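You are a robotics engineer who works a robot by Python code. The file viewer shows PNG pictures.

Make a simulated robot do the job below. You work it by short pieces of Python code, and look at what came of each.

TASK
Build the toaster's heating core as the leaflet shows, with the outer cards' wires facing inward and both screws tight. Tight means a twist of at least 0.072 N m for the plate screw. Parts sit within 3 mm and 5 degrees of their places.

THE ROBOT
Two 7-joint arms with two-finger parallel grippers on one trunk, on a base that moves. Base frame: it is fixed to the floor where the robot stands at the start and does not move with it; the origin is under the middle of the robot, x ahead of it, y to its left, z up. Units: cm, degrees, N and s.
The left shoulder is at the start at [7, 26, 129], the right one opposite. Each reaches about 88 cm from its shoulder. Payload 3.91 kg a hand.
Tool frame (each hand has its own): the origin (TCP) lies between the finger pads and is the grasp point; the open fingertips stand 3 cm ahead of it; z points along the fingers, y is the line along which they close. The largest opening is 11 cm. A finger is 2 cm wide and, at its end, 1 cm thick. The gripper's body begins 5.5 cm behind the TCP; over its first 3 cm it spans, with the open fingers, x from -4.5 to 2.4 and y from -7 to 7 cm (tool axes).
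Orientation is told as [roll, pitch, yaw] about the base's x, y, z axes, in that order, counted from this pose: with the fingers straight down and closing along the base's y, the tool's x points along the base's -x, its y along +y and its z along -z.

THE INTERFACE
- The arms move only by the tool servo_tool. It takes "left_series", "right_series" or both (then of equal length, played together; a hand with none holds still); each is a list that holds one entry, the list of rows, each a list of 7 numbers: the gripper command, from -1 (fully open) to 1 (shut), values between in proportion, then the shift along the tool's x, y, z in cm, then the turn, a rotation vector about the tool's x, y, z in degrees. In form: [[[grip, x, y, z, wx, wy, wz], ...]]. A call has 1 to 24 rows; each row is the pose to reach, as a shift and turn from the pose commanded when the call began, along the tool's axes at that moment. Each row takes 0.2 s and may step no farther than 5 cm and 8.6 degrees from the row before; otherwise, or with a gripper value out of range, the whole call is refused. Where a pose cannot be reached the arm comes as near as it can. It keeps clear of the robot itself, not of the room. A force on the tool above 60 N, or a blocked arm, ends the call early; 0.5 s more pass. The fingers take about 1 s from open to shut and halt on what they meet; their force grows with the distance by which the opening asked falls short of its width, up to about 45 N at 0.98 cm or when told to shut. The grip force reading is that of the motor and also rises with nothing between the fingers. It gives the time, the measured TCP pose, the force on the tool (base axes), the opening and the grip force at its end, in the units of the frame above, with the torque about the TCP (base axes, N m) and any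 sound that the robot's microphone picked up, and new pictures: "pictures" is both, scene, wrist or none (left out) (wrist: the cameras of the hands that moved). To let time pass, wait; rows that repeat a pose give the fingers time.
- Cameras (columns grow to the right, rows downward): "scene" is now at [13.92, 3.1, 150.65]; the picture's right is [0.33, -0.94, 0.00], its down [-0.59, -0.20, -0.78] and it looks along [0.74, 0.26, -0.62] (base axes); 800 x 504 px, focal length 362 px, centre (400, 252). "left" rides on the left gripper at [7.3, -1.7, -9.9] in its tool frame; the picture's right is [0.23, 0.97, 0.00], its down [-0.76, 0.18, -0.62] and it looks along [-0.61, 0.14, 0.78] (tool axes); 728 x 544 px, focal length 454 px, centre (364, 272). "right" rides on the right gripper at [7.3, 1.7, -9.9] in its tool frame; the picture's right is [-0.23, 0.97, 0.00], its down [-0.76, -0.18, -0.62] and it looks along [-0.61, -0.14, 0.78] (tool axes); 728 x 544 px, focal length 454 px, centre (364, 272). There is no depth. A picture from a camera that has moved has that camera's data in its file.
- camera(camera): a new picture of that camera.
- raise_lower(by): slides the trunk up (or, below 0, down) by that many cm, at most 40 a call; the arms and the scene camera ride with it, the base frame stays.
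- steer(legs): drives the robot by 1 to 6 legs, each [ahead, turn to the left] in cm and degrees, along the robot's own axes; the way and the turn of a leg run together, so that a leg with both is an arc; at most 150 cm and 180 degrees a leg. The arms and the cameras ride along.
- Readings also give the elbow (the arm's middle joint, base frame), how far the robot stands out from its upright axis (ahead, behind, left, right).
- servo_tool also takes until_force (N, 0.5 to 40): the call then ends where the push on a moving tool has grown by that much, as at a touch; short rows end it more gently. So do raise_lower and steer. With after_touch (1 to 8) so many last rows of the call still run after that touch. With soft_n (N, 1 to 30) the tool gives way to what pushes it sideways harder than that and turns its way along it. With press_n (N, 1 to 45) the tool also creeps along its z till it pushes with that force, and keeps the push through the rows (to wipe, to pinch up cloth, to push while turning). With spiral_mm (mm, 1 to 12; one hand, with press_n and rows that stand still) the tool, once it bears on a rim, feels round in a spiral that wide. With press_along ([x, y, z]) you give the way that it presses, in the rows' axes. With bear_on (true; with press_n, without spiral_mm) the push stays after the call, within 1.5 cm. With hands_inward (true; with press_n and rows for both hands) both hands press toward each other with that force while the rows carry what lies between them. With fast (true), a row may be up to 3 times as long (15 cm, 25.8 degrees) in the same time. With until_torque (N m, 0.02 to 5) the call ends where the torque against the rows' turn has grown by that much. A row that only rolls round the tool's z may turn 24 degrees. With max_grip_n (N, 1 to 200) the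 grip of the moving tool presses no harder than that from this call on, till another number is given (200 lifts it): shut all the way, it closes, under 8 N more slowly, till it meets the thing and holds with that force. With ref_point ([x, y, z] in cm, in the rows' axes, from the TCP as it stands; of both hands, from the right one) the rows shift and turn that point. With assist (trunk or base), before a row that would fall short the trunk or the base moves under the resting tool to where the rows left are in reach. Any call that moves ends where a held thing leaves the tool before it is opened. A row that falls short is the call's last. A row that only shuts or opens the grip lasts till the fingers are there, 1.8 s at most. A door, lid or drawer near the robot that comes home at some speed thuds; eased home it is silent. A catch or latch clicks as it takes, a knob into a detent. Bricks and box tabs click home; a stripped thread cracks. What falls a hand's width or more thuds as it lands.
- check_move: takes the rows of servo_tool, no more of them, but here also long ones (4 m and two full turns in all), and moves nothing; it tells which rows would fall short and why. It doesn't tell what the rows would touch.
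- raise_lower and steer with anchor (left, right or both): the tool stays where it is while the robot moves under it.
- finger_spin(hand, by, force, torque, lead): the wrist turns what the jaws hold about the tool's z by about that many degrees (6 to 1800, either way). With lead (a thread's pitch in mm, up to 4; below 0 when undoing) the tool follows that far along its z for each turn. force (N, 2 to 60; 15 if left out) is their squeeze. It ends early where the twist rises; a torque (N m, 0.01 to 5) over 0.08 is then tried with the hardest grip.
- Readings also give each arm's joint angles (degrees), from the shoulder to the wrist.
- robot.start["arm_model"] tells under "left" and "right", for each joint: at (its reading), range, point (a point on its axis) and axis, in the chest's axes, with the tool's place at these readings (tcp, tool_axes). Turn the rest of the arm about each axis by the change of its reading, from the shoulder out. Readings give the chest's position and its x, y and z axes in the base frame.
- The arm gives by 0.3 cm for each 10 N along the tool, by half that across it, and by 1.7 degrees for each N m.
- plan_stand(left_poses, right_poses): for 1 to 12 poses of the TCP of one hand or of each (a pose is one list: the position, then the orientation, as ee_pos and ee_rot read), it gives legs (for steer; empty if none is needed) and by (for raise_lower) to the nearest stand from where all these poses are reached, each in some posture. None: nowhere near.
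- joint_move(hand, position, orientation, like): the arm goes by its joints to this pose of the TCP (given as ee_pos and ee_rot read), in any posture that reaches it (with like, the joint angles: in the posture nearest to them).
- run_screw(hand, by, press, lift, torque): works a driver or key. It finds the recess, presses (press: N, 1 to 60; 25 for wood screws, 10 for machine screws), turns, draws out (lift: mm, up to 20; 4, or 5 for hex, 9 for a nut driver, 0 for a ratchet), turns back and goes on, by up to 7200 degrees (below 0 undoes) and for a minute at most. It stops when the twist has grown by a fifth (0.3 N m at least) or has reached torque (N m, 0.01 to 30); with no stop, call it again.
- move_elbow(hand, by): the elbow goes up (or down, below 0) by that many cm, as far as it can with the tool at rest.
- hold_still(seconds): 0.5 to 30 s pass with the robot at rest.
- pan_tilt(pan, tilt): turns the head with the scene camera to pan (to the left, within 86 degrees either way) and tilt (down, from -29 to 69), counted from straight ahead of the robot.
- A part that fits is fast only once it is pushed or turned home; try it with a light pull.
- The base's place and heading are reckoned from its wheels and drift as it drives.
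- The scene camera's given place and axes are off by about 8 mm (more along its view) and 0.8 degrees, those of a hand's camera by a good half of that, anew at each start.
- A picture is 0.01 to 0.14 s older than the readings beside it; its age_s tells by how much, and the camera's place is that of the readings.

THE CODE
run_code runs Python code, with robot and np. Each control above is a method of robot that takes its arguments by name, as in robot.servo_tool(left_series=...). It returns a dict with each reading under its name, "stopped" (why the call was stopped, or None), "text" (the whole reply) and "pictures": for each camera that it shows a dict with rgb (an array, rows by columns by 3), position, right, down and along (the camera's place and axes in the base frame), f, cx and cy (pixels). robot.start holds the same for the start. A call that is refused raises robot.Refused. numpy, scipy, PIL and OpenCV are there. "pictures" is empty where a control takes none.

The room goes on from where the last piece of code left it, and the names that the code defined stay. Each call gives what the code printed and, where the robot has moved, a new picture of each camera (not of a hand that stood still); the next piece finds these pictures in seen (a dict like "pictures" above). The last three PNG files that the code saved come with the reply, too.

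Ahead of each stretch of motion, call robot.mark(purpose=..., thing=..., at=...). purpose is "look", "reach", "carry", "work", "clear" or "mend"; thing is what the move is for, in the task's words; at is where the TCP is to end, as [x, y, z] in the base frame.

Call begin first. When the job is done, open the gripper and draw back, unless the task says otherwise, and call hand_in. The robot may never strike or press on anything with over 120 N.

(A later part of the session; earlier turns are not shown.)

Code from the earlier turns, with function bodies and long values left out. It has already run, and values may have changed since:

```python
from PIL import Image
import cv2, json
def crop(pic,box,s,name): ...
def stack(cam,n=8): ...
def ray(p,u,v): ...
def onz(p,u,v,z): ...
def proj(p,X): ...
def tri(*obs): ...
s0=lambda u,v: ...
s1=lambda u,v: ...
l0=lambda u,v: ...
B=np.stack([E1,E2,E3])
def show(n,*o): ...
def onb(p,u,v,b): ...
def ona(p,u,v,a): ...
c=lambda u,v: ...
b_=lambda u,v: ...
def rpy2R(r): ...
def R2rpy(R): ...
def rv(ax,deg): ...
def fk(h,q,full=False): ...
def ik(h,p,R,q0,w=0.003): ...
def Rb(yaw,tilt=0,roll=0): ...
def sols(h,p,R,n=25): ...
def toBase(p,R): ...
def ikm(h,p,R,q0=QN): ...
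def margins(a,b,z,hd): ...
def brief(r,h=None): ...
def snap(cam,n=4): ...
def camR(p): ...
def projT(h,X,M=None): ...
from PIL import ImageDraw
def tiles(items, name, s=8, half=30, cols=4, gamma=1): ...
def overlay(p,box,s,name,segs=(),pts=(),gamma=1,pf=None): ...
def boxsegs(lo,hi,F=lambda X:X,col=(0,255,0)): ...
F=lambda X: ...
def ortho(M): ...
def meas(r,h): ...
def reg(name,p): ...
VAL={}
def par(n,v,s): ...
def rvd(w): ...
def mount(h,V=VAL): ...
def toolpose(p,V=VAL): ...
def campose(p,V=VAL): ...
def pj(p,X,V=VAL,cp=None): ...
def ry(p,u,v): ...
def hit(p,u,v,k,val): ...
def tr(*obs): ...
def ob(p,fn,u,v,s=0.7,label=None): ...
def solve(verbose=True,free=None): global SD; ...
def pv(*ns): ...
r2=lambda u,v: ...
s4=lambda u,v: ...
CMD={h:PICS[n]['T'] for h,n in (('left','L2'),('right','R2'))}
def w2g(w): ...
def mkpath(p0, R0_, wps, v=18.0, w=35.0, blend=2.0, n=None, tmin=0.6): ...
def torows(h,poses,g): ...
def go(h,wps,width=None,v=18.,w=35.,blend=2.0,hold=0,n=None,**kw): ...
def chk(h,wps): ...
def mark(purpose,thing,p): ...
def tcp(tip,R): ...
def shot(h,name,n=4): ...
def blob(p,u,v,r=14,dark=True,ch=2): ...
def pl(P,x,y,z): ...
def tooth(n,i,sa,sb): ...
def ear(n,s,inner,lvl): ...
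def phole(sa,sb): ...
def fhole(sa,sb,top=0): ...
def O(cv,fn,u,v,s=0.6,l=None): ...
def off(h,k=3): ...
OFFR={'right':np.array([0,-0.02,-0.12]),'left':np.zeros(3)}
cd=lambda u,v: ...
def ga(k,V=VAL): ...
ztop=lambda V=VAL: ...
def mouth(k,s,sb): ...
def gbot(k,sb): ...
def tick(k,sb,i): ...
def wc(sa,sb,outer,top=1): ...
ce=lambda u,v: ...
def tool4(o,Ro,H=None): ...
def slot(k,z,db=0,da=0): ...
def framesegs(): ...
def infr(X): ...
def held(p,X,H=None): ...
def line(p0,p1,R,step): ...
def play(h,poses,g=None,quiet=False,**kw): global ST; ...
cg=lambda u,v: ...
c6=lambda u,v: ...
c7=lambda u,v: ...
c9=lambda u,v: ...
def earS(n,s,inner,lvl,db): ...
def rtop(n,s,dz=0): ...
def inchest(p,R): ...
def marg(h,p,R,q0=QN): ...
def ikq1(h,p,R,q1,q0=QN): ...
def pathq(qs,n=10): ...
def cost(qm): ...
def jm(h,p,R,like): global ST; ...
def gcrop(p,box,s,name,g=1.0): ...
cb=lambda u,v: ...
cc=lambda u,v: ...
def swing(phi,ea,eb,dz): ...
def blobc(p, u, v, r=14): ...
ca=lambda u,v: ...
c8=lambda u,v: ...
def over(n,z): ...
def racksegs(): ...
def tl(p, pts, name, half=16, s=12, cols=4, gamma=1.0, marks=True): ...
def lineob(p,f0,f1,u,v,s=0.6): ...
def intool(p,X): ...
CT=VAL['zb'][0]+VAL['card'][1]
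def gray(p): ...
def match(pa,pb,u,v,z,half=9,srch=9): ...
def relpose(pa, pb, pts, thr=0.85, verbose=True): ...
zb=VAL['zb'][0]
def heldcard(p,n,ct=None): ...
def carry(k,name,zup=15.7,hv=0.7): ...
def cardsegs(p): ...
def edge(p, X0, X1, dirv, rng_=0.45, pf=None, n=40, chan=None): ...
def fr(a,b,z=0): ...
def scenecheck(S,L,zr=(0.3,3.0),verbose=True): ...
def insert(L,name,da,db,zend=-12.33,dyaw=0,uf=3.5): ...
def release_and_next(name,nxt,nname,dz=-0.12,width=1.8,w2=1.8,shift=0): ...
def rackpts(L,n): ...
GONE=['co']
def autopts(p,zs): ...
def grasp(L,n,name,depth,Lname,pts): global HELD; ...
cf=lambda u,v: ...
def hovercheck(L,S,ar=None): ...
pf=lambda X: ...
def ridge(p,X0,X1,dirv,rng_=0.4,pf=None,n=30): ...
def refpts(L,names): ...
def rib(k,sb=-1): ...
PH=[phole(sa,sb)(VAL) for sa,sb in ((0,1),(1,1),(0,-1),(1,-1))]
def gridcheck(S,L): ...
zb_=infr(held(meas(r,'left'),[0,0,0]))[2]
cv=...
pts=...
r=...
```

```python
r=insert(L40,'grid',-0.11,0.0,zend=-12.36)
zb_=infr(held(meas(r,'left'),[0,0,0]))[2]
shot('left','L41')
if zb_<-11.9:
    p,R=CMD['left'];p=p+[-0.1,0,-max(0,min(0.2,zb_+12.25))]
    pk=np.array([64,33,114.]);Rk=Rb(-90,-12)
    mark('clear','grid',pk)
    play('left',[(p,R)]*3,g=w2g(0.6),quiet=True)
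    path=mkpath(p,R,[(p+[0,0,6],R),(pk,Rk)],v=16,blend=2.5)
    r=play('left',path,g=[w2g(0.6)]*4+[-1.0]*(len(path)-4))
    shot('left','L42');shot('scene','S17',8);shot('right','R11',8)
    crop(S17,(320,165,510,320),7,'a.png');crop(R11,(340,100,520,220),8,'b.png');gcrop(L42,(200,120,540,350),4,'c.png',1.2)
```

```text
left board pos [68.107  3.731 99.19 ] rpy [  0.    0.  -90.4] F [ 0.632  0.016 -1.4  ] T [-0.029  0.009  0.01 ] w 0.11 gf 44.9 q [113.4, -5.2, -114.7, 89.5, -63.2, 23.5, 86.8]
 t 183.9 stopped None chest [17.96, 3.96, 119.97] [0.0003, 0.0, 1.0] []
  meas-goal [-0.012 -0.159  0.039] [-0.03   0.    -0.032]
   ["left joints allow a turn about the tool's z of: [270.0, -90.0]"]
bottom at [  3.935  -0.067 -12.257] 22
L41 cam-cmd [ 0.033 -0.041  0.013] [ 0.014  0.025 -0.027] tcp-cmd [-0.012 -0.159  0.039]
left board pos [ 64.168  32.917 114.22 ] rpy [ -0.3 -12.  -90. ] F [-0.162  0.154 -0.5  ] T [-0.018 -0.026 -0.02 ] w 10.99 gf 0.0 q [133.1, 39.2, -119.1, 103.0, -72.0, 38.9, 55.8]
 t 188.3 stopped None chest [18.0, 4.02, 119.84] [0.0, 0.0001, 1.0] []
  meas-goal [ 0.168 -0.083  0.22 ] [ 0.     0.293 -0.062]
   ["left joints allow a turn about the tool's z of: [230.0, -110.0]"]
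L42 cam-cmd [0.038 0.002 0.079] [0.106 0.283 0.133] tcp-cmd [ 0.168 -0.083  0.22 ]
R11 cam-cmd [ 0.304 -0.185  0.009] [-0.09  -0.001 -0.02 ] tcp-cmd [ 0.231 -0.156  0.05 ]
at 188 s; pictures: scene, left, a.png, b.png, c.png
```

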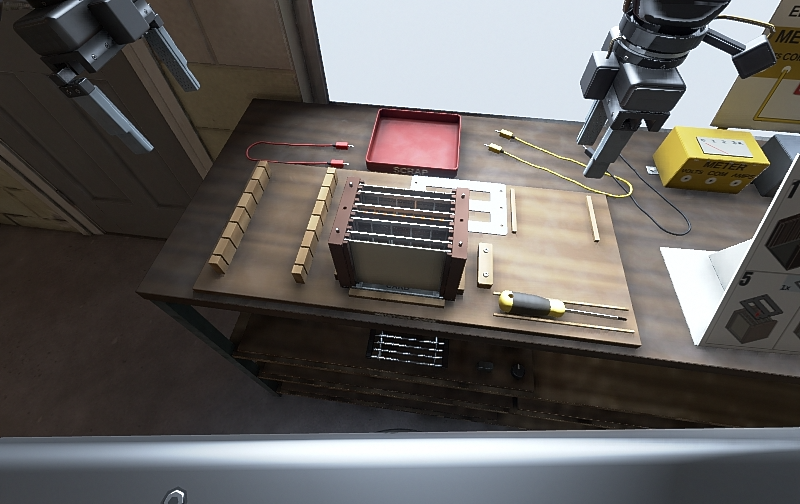

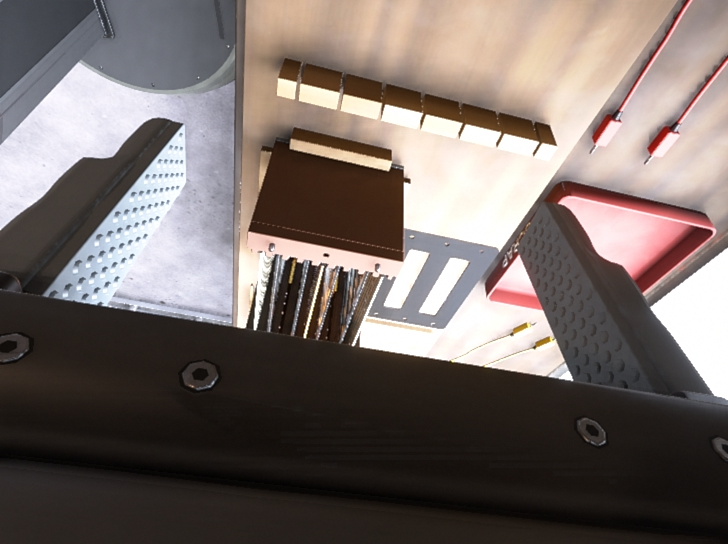

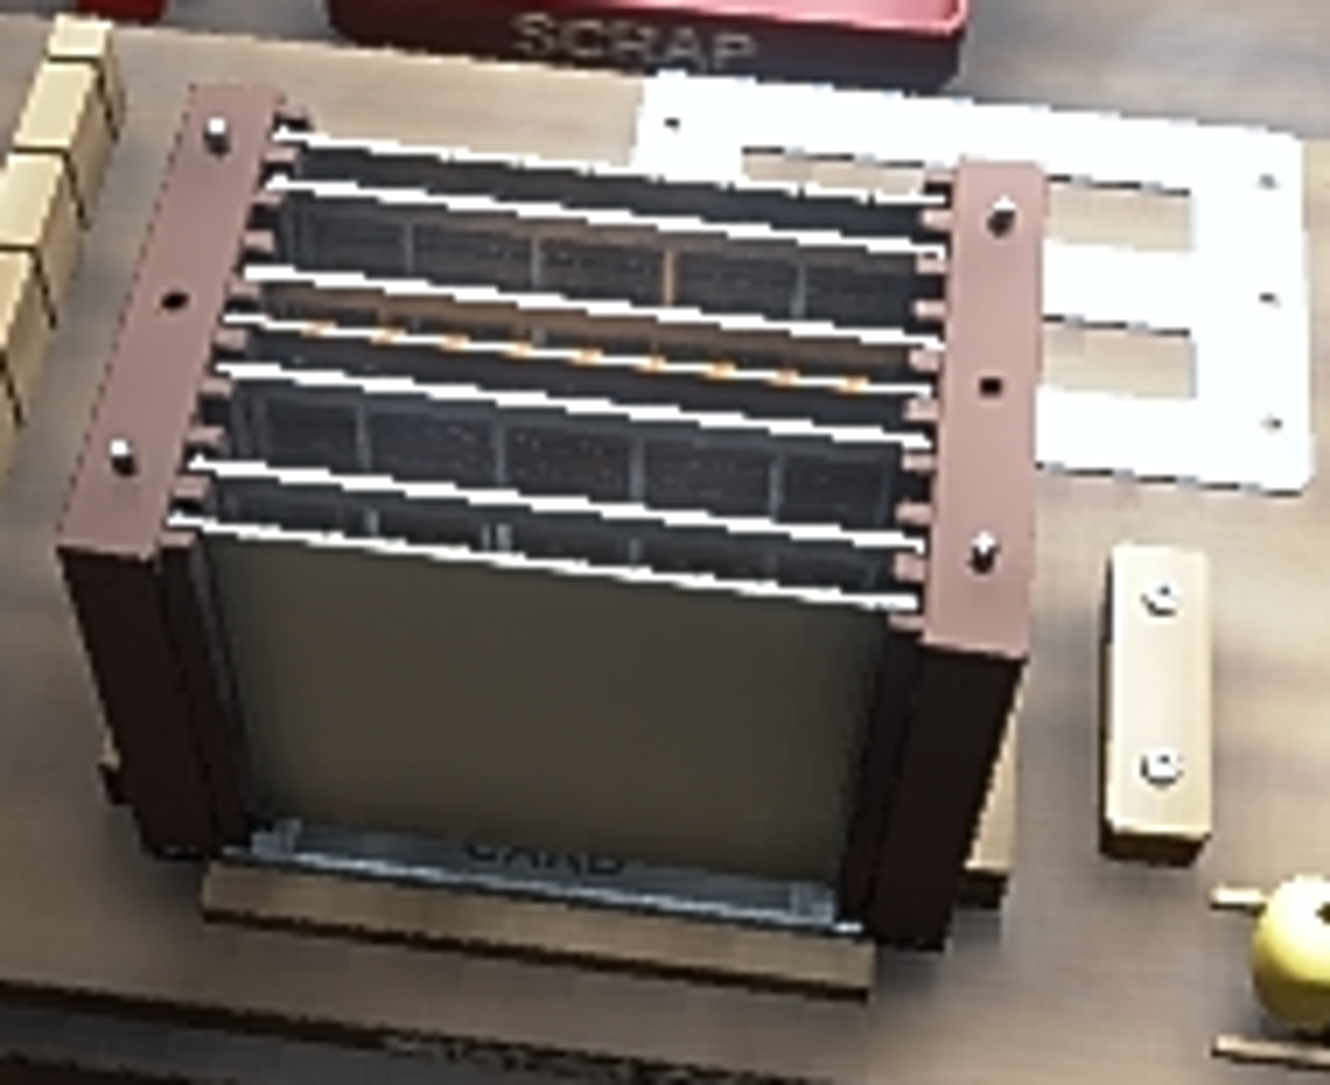

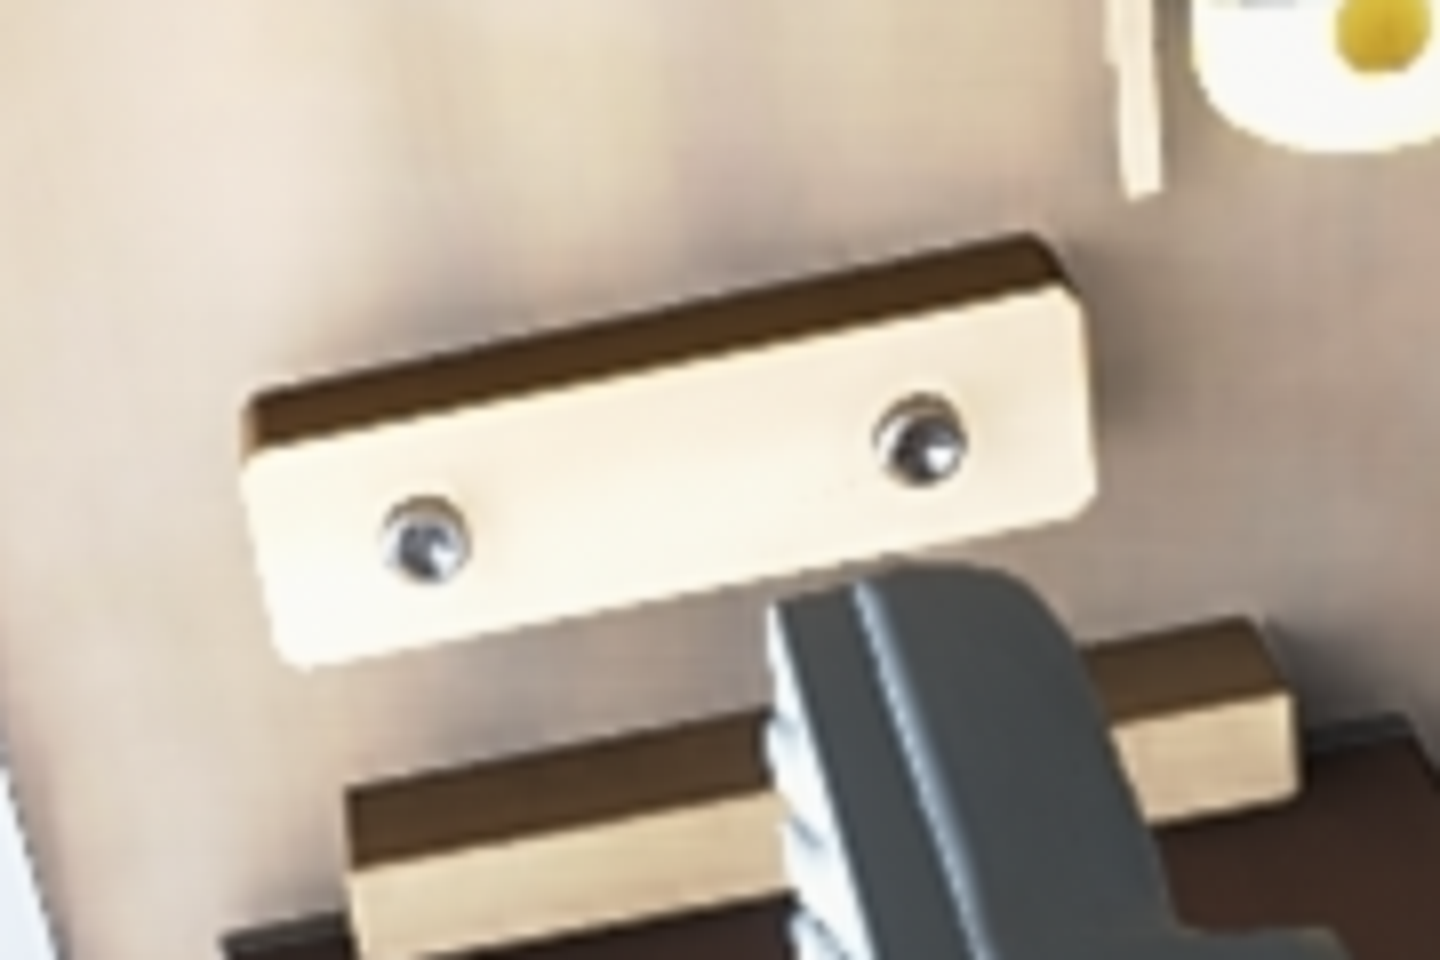

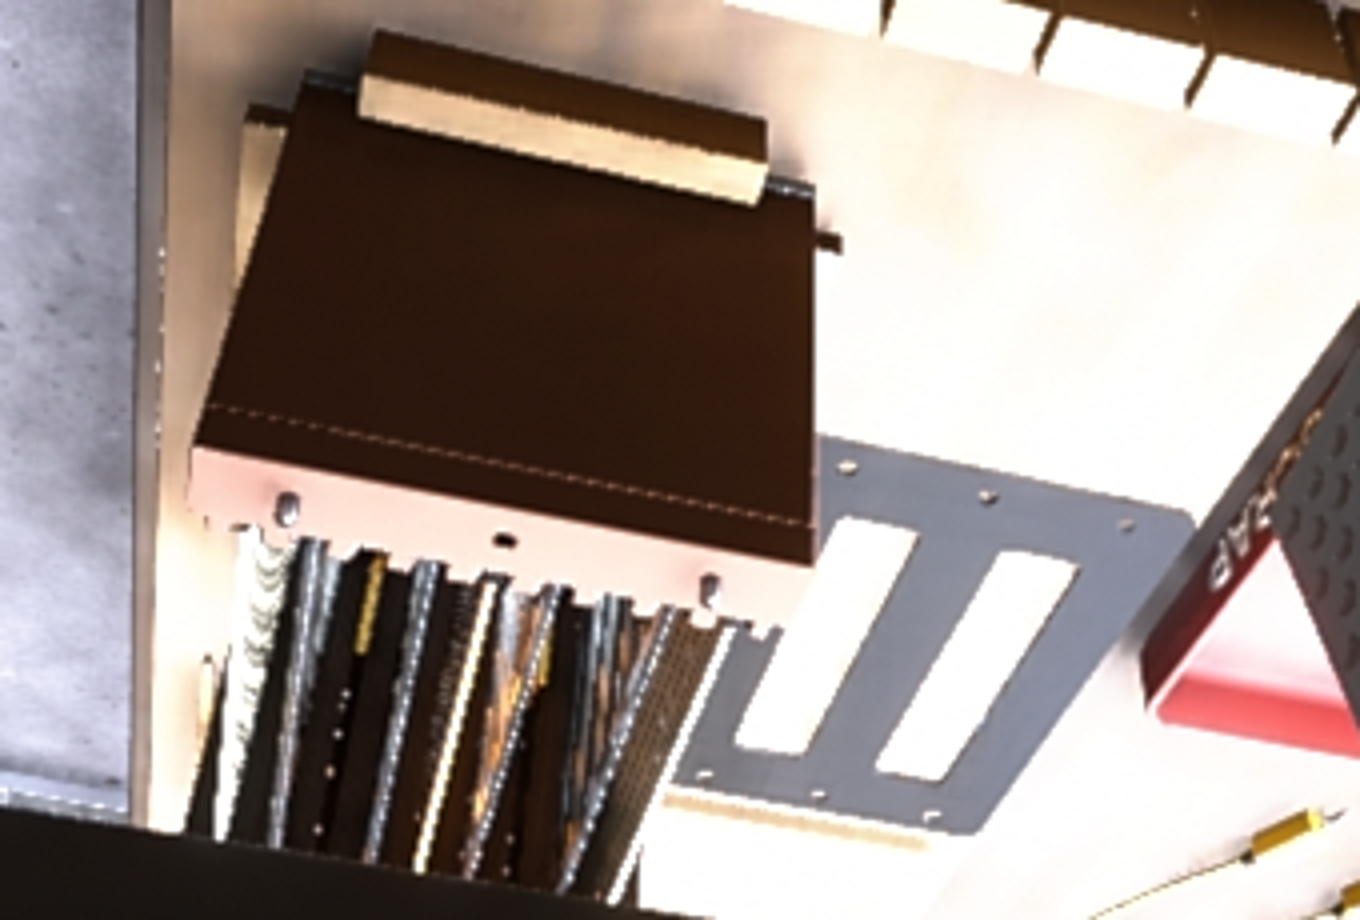

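```python
pv('plate','holes','pth','zb','fH','frame')
zb=VAL['zb'][0];zp=zb+VAL['pth'][0]
def inpl(X): P=VAL['plate'];return (rv([0,0,1],-P[2])@(np.array(X)-[P[0],P[1],zp]))[:2]
def ortho_img(p,c,z,half,ppc=40):
    aa,bb=np.meshgrid(np.linspace(half[0],-half[0],int(2*half[0]*ppc)),np.linspace(half[1],-half[1],int(2*half[1]*ppc)),indexing='ij')
    cs,sn=np.cos(np.radians(c[2])),np.sin(np.radians(c[2]))
    X=np.stack([c[0]+cs*aa-sn*bb,c[1]+sn*aa+cs*bb,np.full(aa.shape,z)],-1);q=pj(p,X)
    return cv2.remap(p['rgb'],(q[...,0]-.5).astype(np.float32),(q[...,1]-.5).astype(np.float32),cv2.INTER_CUBIC)
def grid_on(im,half,ppc):
    im=Image.fromarray(im);d=ImageDraw.Draw(im)
    for a in range(-int(half[0]),int(half[0])+1): y=(half[0]-a)*ppc;d.line([0,y,12,y],fill=(255,0,0));d.text((14,y-5),str(a),fill=(255,0,0))
    for b in range(-int(half[1]),int(half[1])+1): x=(half[1]-b)*ppc;d.line([x,0,x,12],fill=(255,0,0));d.text((x-3,14),str(b),fill=(255,0,0))
    return im
grid_on(ortho_img(L40,VAL['plate'],zp,(7,10.5),60),(7,10.5),60).save('a.png')
grid_on(ortho_img(R3,VAL['plate'],zp,(7,10.5),60),(7,10.5),60).crop((800,0,1260,840)).save('b.png')
crop(R6,(535,80,585,125),14,'c.png')
```

```text
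plate [79.3   -5.172 -0.343] +- [0.]
holes [4.505 8.704] +- [0.]
pth [0.22] +- [0.]
zb [83.72] +- [0.]
fH [13.424  0.556] +- [0.]
frame [64.173  3.96  -0.368] +- [0.]
at 188 s; pictures: a.png, b.png, c.png
```

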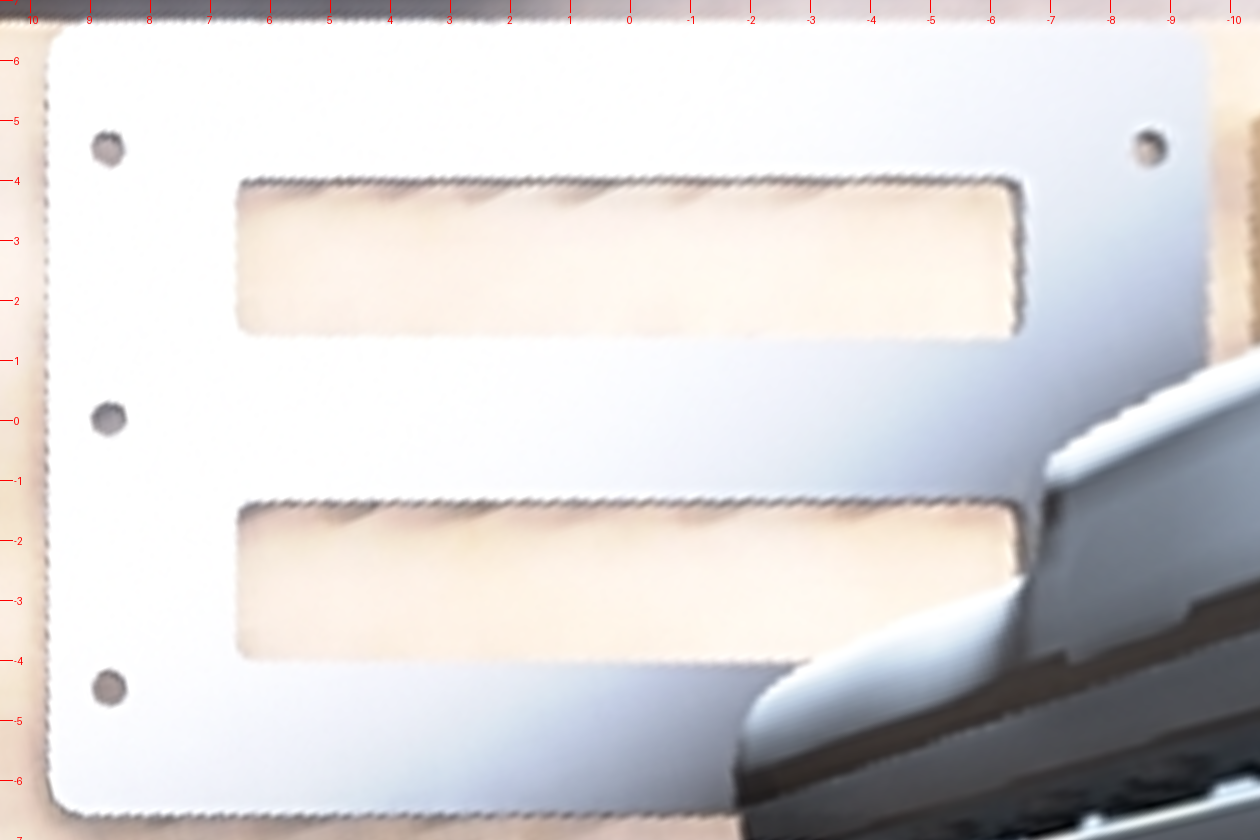

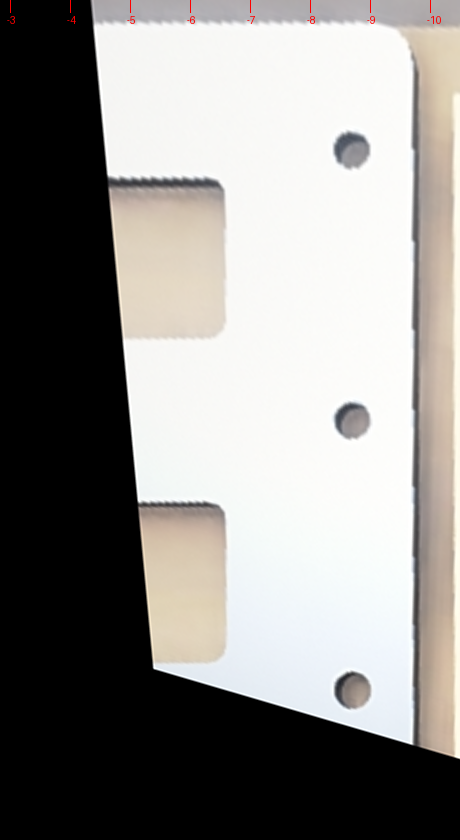

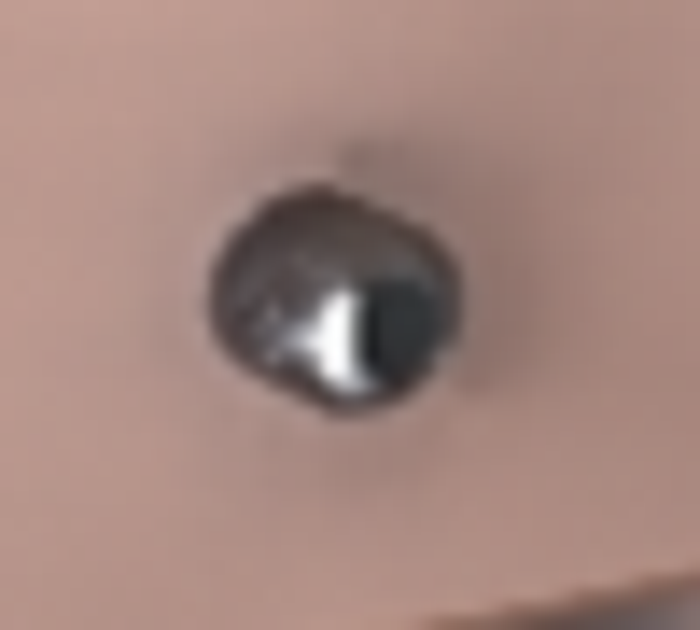

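```python
OFFR['right']=np.array([0.2,-0.12,-0.03])
Rp=Rb(90+VAL['plate'][2],0);pp=np.array([VAL['plate'][0],VAL['plate'][1],zb+3+2.5])-OFFR['right']
mark('reach','plate',pp)
r=go('right',[(pp+[0,-1,14],Rp),(pp,Rp)],width=4.0,v=16,blend=4,hold=1)
shot('right','R12')
def platesegs(F=None):
    F=F or (lambda X:pl(VAL['plate'],X[0],X[1],zp+X[2]))
    return boxsegs([1.35,-6.5,0],[4.05,6.5,0],F)+boxsegs([-4.05,-6.5,0],[-1.35,6.5,0],F)+boxsegs([-6.6,-9.7,0],[6.6,9.7,0],F)
overlay(R12,(100,0,640,400),2.6,'a.png',platesegs(),pts=[phole(a,b)(VAL) for a in (-1,0,1) for b in (-1,1)],pf=lambda X:pj(R12,X),gamma=1.5)
```

```text
right board pos [79.289 -5.115 89.18 ] rpy [ 0.   0.1 89.5] F [ 0.632  0.016 -1.1  ] T [-0.012 -0.007 -0.01 ] w 4.02 gf 0.1 q [102.1, 6.5, -126.5, 76.1, -58.3, 19.8, 79.8]
 t 191.3 stopped None chest [17.93, 4.03, 119.93] [0.0001, 0.0002, 1.0] []
  meas-goal [ 0.189 -0.063 -0.07 ] [-0.1    0.001 -0.157]
   ["right joints allow a turn about the tool's z of: [100.0, -260.0]"]
R12 cam-cmd [ 0.152 -0.168  0.123] [-0.1    0.124 -0.115] tcp-cmd [ 0.189 -0.063 -0.07 ]
at 191 s; pictures: scene, right, a.png
```

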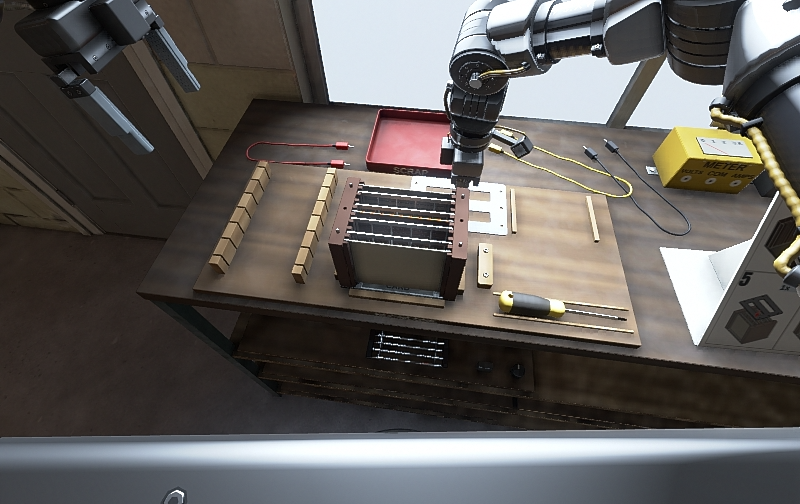

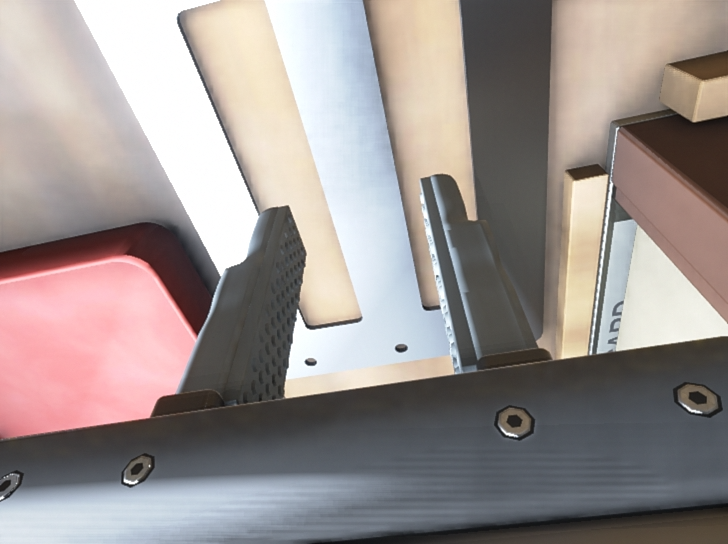

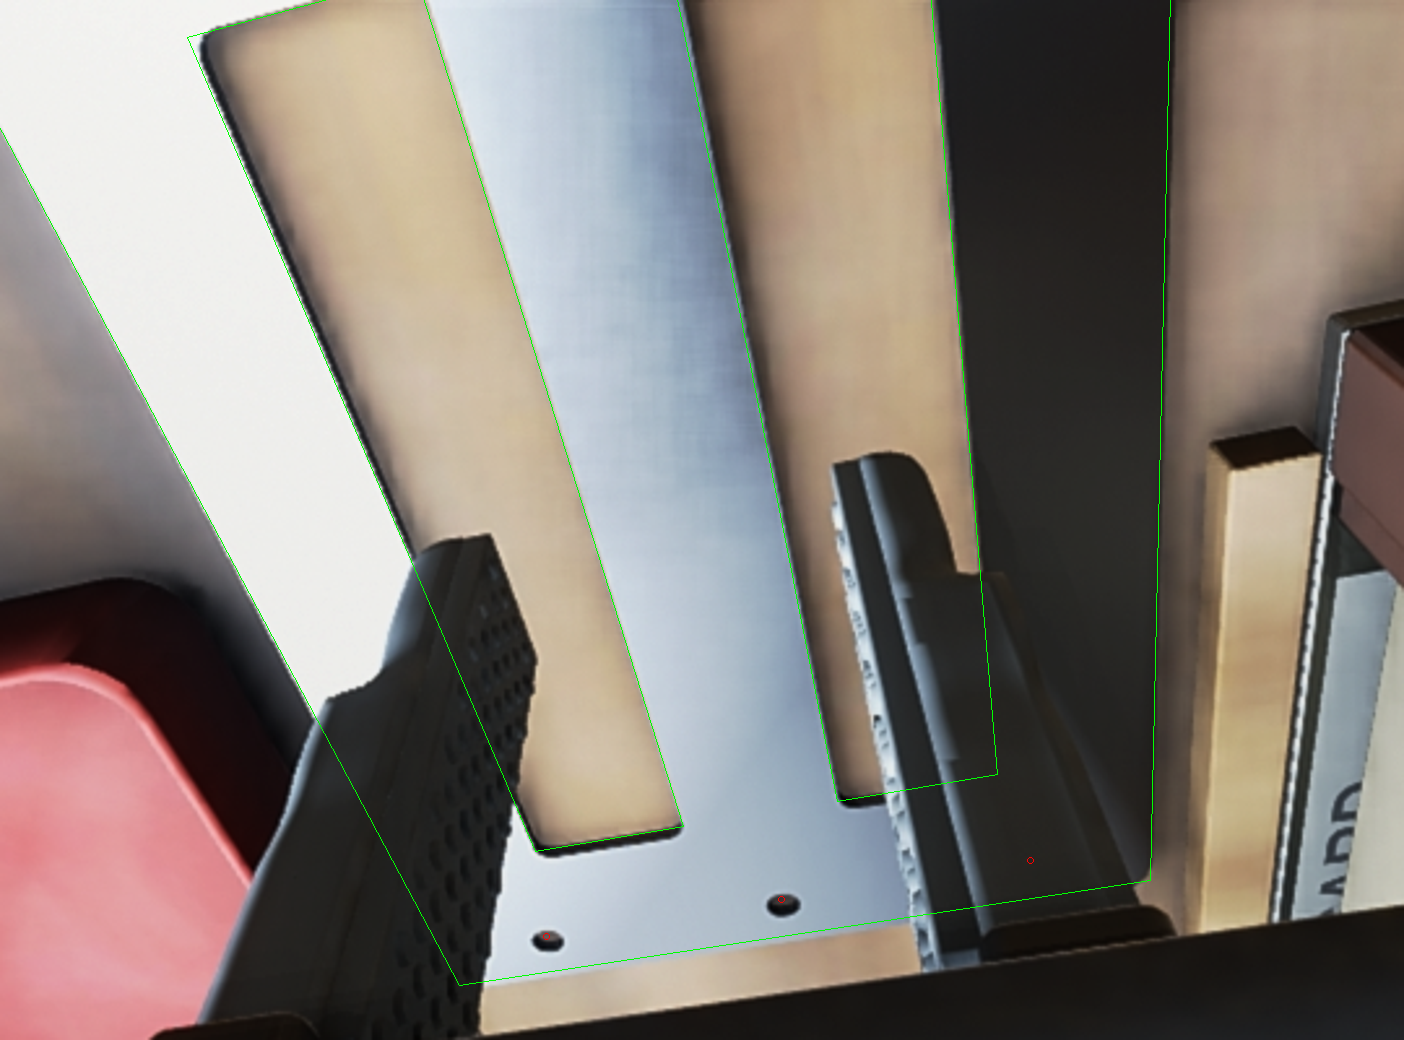

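```python
p,R=CMD['right'];p1=p-[0,0,2.25]
mark('reach','plate',p1-[0,0,0.25])
r=go('right',[(p1,R)],v=5,quiet=True)
r=play('right',[(p1,R)]*5,press_n=3)
print(meas(r,'right')[0][2]-3)
if B[2]@np.array(r['right_contact_force'])>1.2:
    r=play('right',[CMD['right']]*3,g=1.0,max_grip_n=200)
shot('right','R13')
overlay(R13,(100,0,640,400),2.6,'a.png',platesegs(),pts=[phole(a,b)(VAL) for a in (-1,0,1) for b in (-1,1)],pf=lambda X:pj(R13,X),gamma=1.2)
```

```text
right board pos [79.376 -5.173 86.7  ] rpy [-0.1  0.1 89.5] F [-1.573 -0.356  6.   ] T [ 0.052 -0.037  0.01 ] w 4.02 gf 0.0 q [98.3, 6.4, -125.5, 73.8, -58.6, 17.2, 78.2]
 t 194.0 stopped None chest [17.91, 4.04, 120.15] [-0.0002, 0.0, 1.0] []
  meas-goal [ 0.275 -0.121 -0.3  ] [-0.101 -0.099 -0.157]
   ["right joints allow a turn about the tool's z of: [100.0, -260.0]"]
83.7
right board pos [79.346 -5.133 86.7  ] rpy [-0.1  0.  89.5] F [ 0.656 -0.933  5.1  ] T [-0.051  0.277 -0.04 ] w 2.62 gf 45.2 q [98.3, 6.4, -125.4, 73.8, -58.6, 17.1, 78.2]
 t 195.2 stopped None chest [17.88, 3.96, 120.11] [-0.0005, 0.0, 1.0] []
  meas-goal [ 0.171 -0.08  -0.03 ] [ 0.1   -0.001 -0.   ]
   ["right joints allow a turn about the tool's z of: [100.0, -260.0]"]
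R13 cam-cmd [ 0.066 -0.023  0.101] [0.088 0.027 0.041] tcp-cmd [ 0.171 -0.08  -0.03 ]
at 195 s; pictures: scene, right, a.png
```

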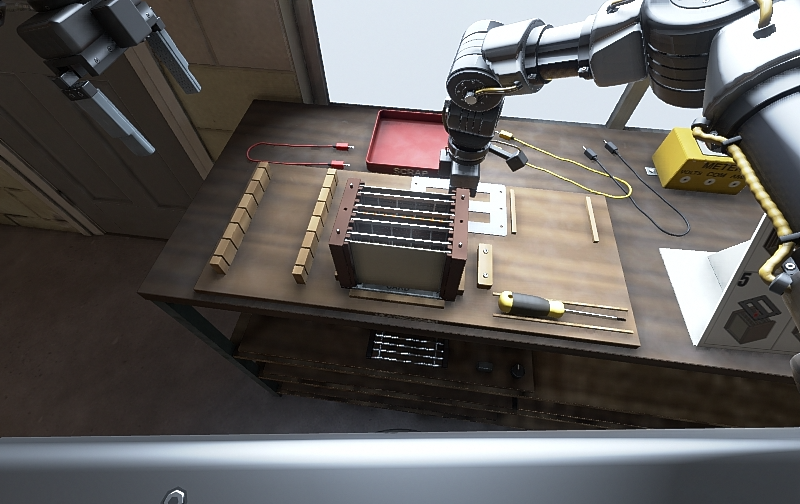

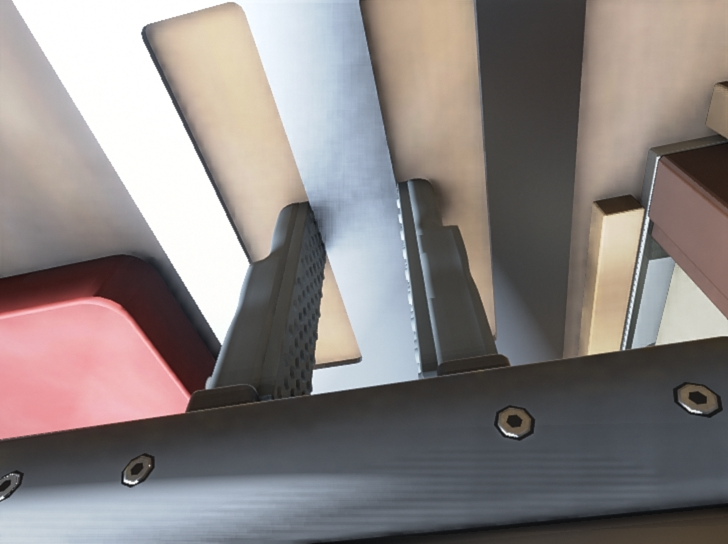

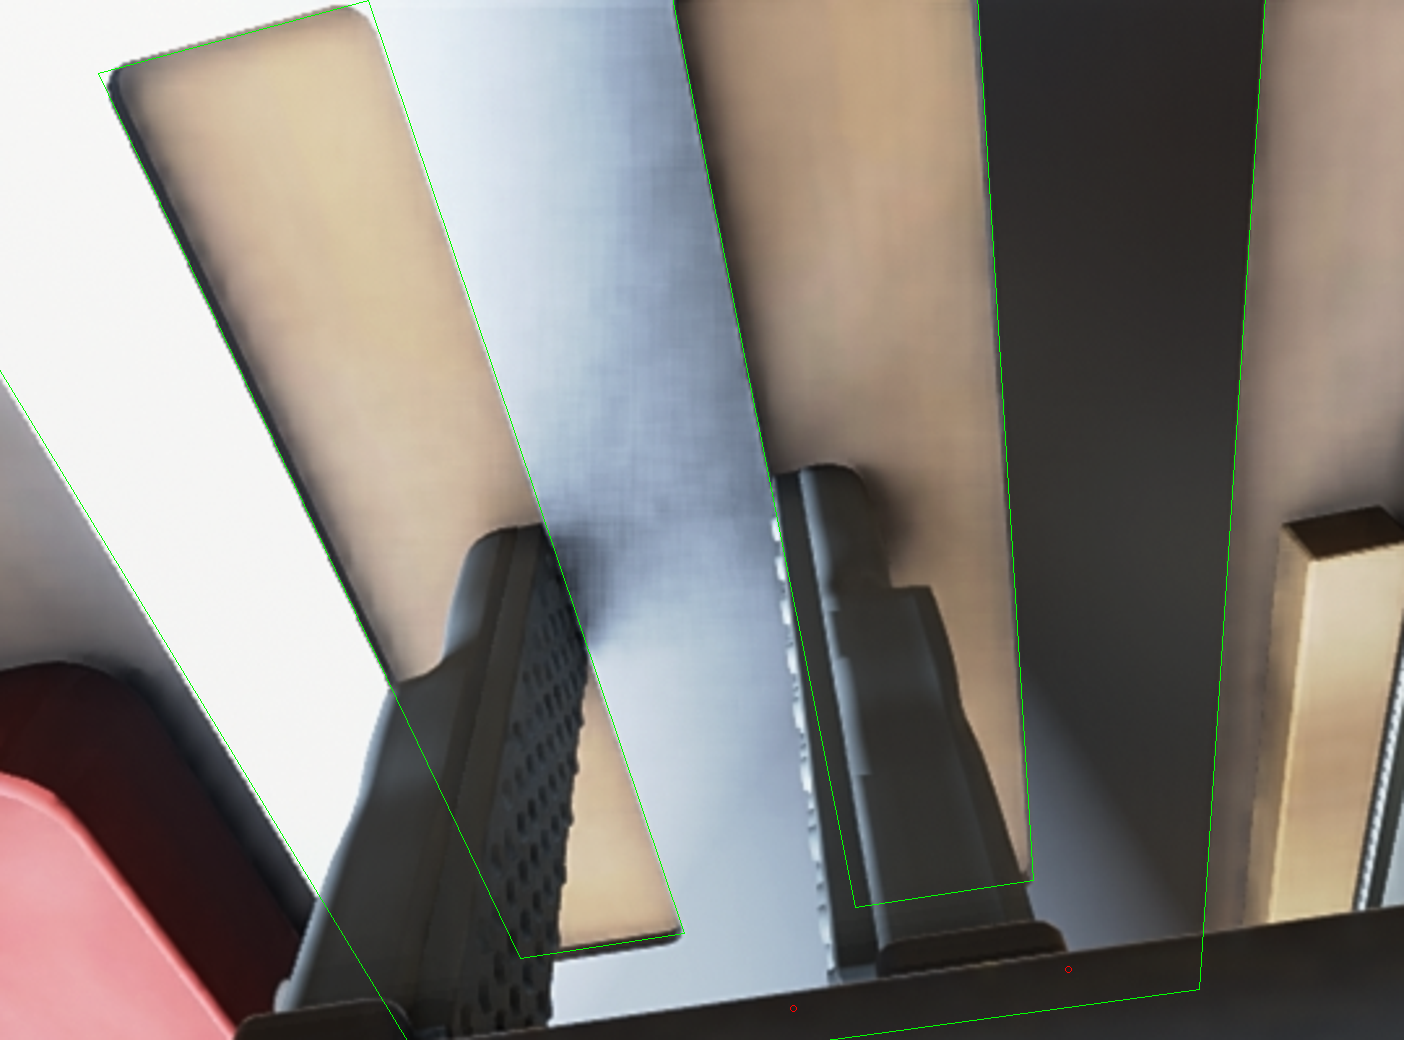

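```python
par('slot',[1.35,4.05,6.55],[.03,.03,.05]);par('plate2',VAL['plate'].copy(),[.15,.02,.5])
def ps(n,i,sa,sb): return lambda V:pl(V[n],sa*V['slot'][i],sb*V['slot'][2],V['zb'][0]+V['pth'][0])
c12=lambda u,v:(R12,100+u/2.6,v/2.6);c13=lambda u,v:(R13,100+u/2.6,v/2.6)
for sa,uv in ((1,(310,362)),(0,(401,348))):
    c_,a_=blob(R12,*uv,r=10,ch=2);ob(R12,phole(sa,1),*c_,0.5,'ph')
def lo(cv,f0,f1,x,y,s=0.6): p,u,v=cv(x,y);lineob(p,f0,f1,u,v,s)
lo(c12,ps('plate',0,1,-1),ps('plate',1,1,-1),265,12);lo(c12,ps('plate',0,1,1),ps('plate',1,1,1),612,848)
lo(c12,ps('plate',0,1,-1),ps('plate',0,1,1),461,100);lo(c12,ps('plate',0,1,-1),ps('plate',0,1,1),645,700)
lo(c13,ps('plate2',0,1,-1),ps('plate2',1,1,-1),230,33);lo(c13,ps('plate2',0,1,1),ps('plate2',1,1,1),620,952)
lo(c13,ps('plate2',0,1,-1),ps('plate2',0,1,1),402,100);lo(c13,ps('plate2',0,1,-1),ps('plate2',0,1,1),652,850)
lo(c13,ps('plate2',0,-1,-1),ps('plate2',0,-1,1),693,100);lo(c13,ps('plate2',1,-1,-1),ps('plate2',1,-1,1),984,100);lo(c13,ps('plate2',1,-1,-1),ps('plate2',1,-1,1),1024,800)
solve(free=['eR12','eR13','slot','plate2']);pv('eR12','eR13','slot','plate2')
t,R=toolpose(R13);P_=VAL['plate2'];o=np.array([P_[0],P_[1],zb]);HELD=(R.T@(o-t),R.T@rv([0,0,1],P_[2]));print(HELD[0],R2rpy(R),t-CMD['right'][0])
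HELD=(HELD[0]*[1,0,1],HELD[1])
Ro=rv([0,0,1],VAL['frame'][2]);pe,Re=tool4(fr(0,0,1.5),Ro);pe=pe-np.array([0.15,-0.05,0.0])
p,R=CMD['right']
mark('carry','plate',pe)
r=go('right',[(p+[0,0,2],R),(np.array([p[0],p[1],pe[2]+1.2]),R),(pe+[0,0,1.0],Re),(pe,Re)],v=10,blend=2.5,hold=1)
shot('right','R14');shot('scene','S18',8);shot('left','L43')
overlay(R14,(60,0,700,420),2.2,'a.png',platesegs(lambda X:held(R14,X+[0,0,.2]))+framesegs(),pf=lambda X:pj(R14,X),gamma=1.0)
crop(S18,(315,160,490,300),8,'b.png');gcrop(L43,(230,190,430,340),6,'c.png',1.2)
```

```text
cost 235.2 dof 850
eR12 [ 0.035 -0.046 -0.083 -0.029  0.001  0.052] +- [0.01 0.02 0.03 0.06 0.06 0.05]
eR13 [-0.004 -0.058 -0.042 -0.004  0.002  0.005] +- [0.06 0.03 0.04 0.06 0.06 0.06]
slot [1.342 4.043 6.586] +- [0.01 0.02 0.02]
plate2 [79.328 -5.166 -0.706] +- [0.06 0.02 0.12]
[ 0.003 -0.033  3.003] [-0.084  0.01  89.526] [ 0.114 -0.109 -0.007]
right board pos [ 64.264   3.818 101.49 ] rpy [ 0.1  0.  90.1] F [-0.441 -0.074 -1.9  ] T [-0.016  0.015  0.01 ] w 2.62 gf 45.5 q [114.1, 1.6, -106.8, 102.5, -69.1, 20.1, 109.1]
 t 199.5 stopped None chest [17.96, 4.17, 119.96] [0.0005, 0.0003, 1.0] []
  meas-goal [ 0.245 -0.196 -0.158] [0.01  0.184 0.237]
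   ["right joints allow a turn about the tool's z of: [60.0, -290.0]"]
R14 cam-cmd [ 0.262 -0.074 -0.044] [-0.038  0.078  0.096] tcp-cmd [ 0.245 -0.196 -0.158]
L43 cam-cmd [ 0.086 -0.008  0.133] [0.188 0.37  0.089] tcp-cmd [ 0.129 -0.039  0.23 ]
at 200 s; pictures: scene, right, a.png, b.png, c.png
```

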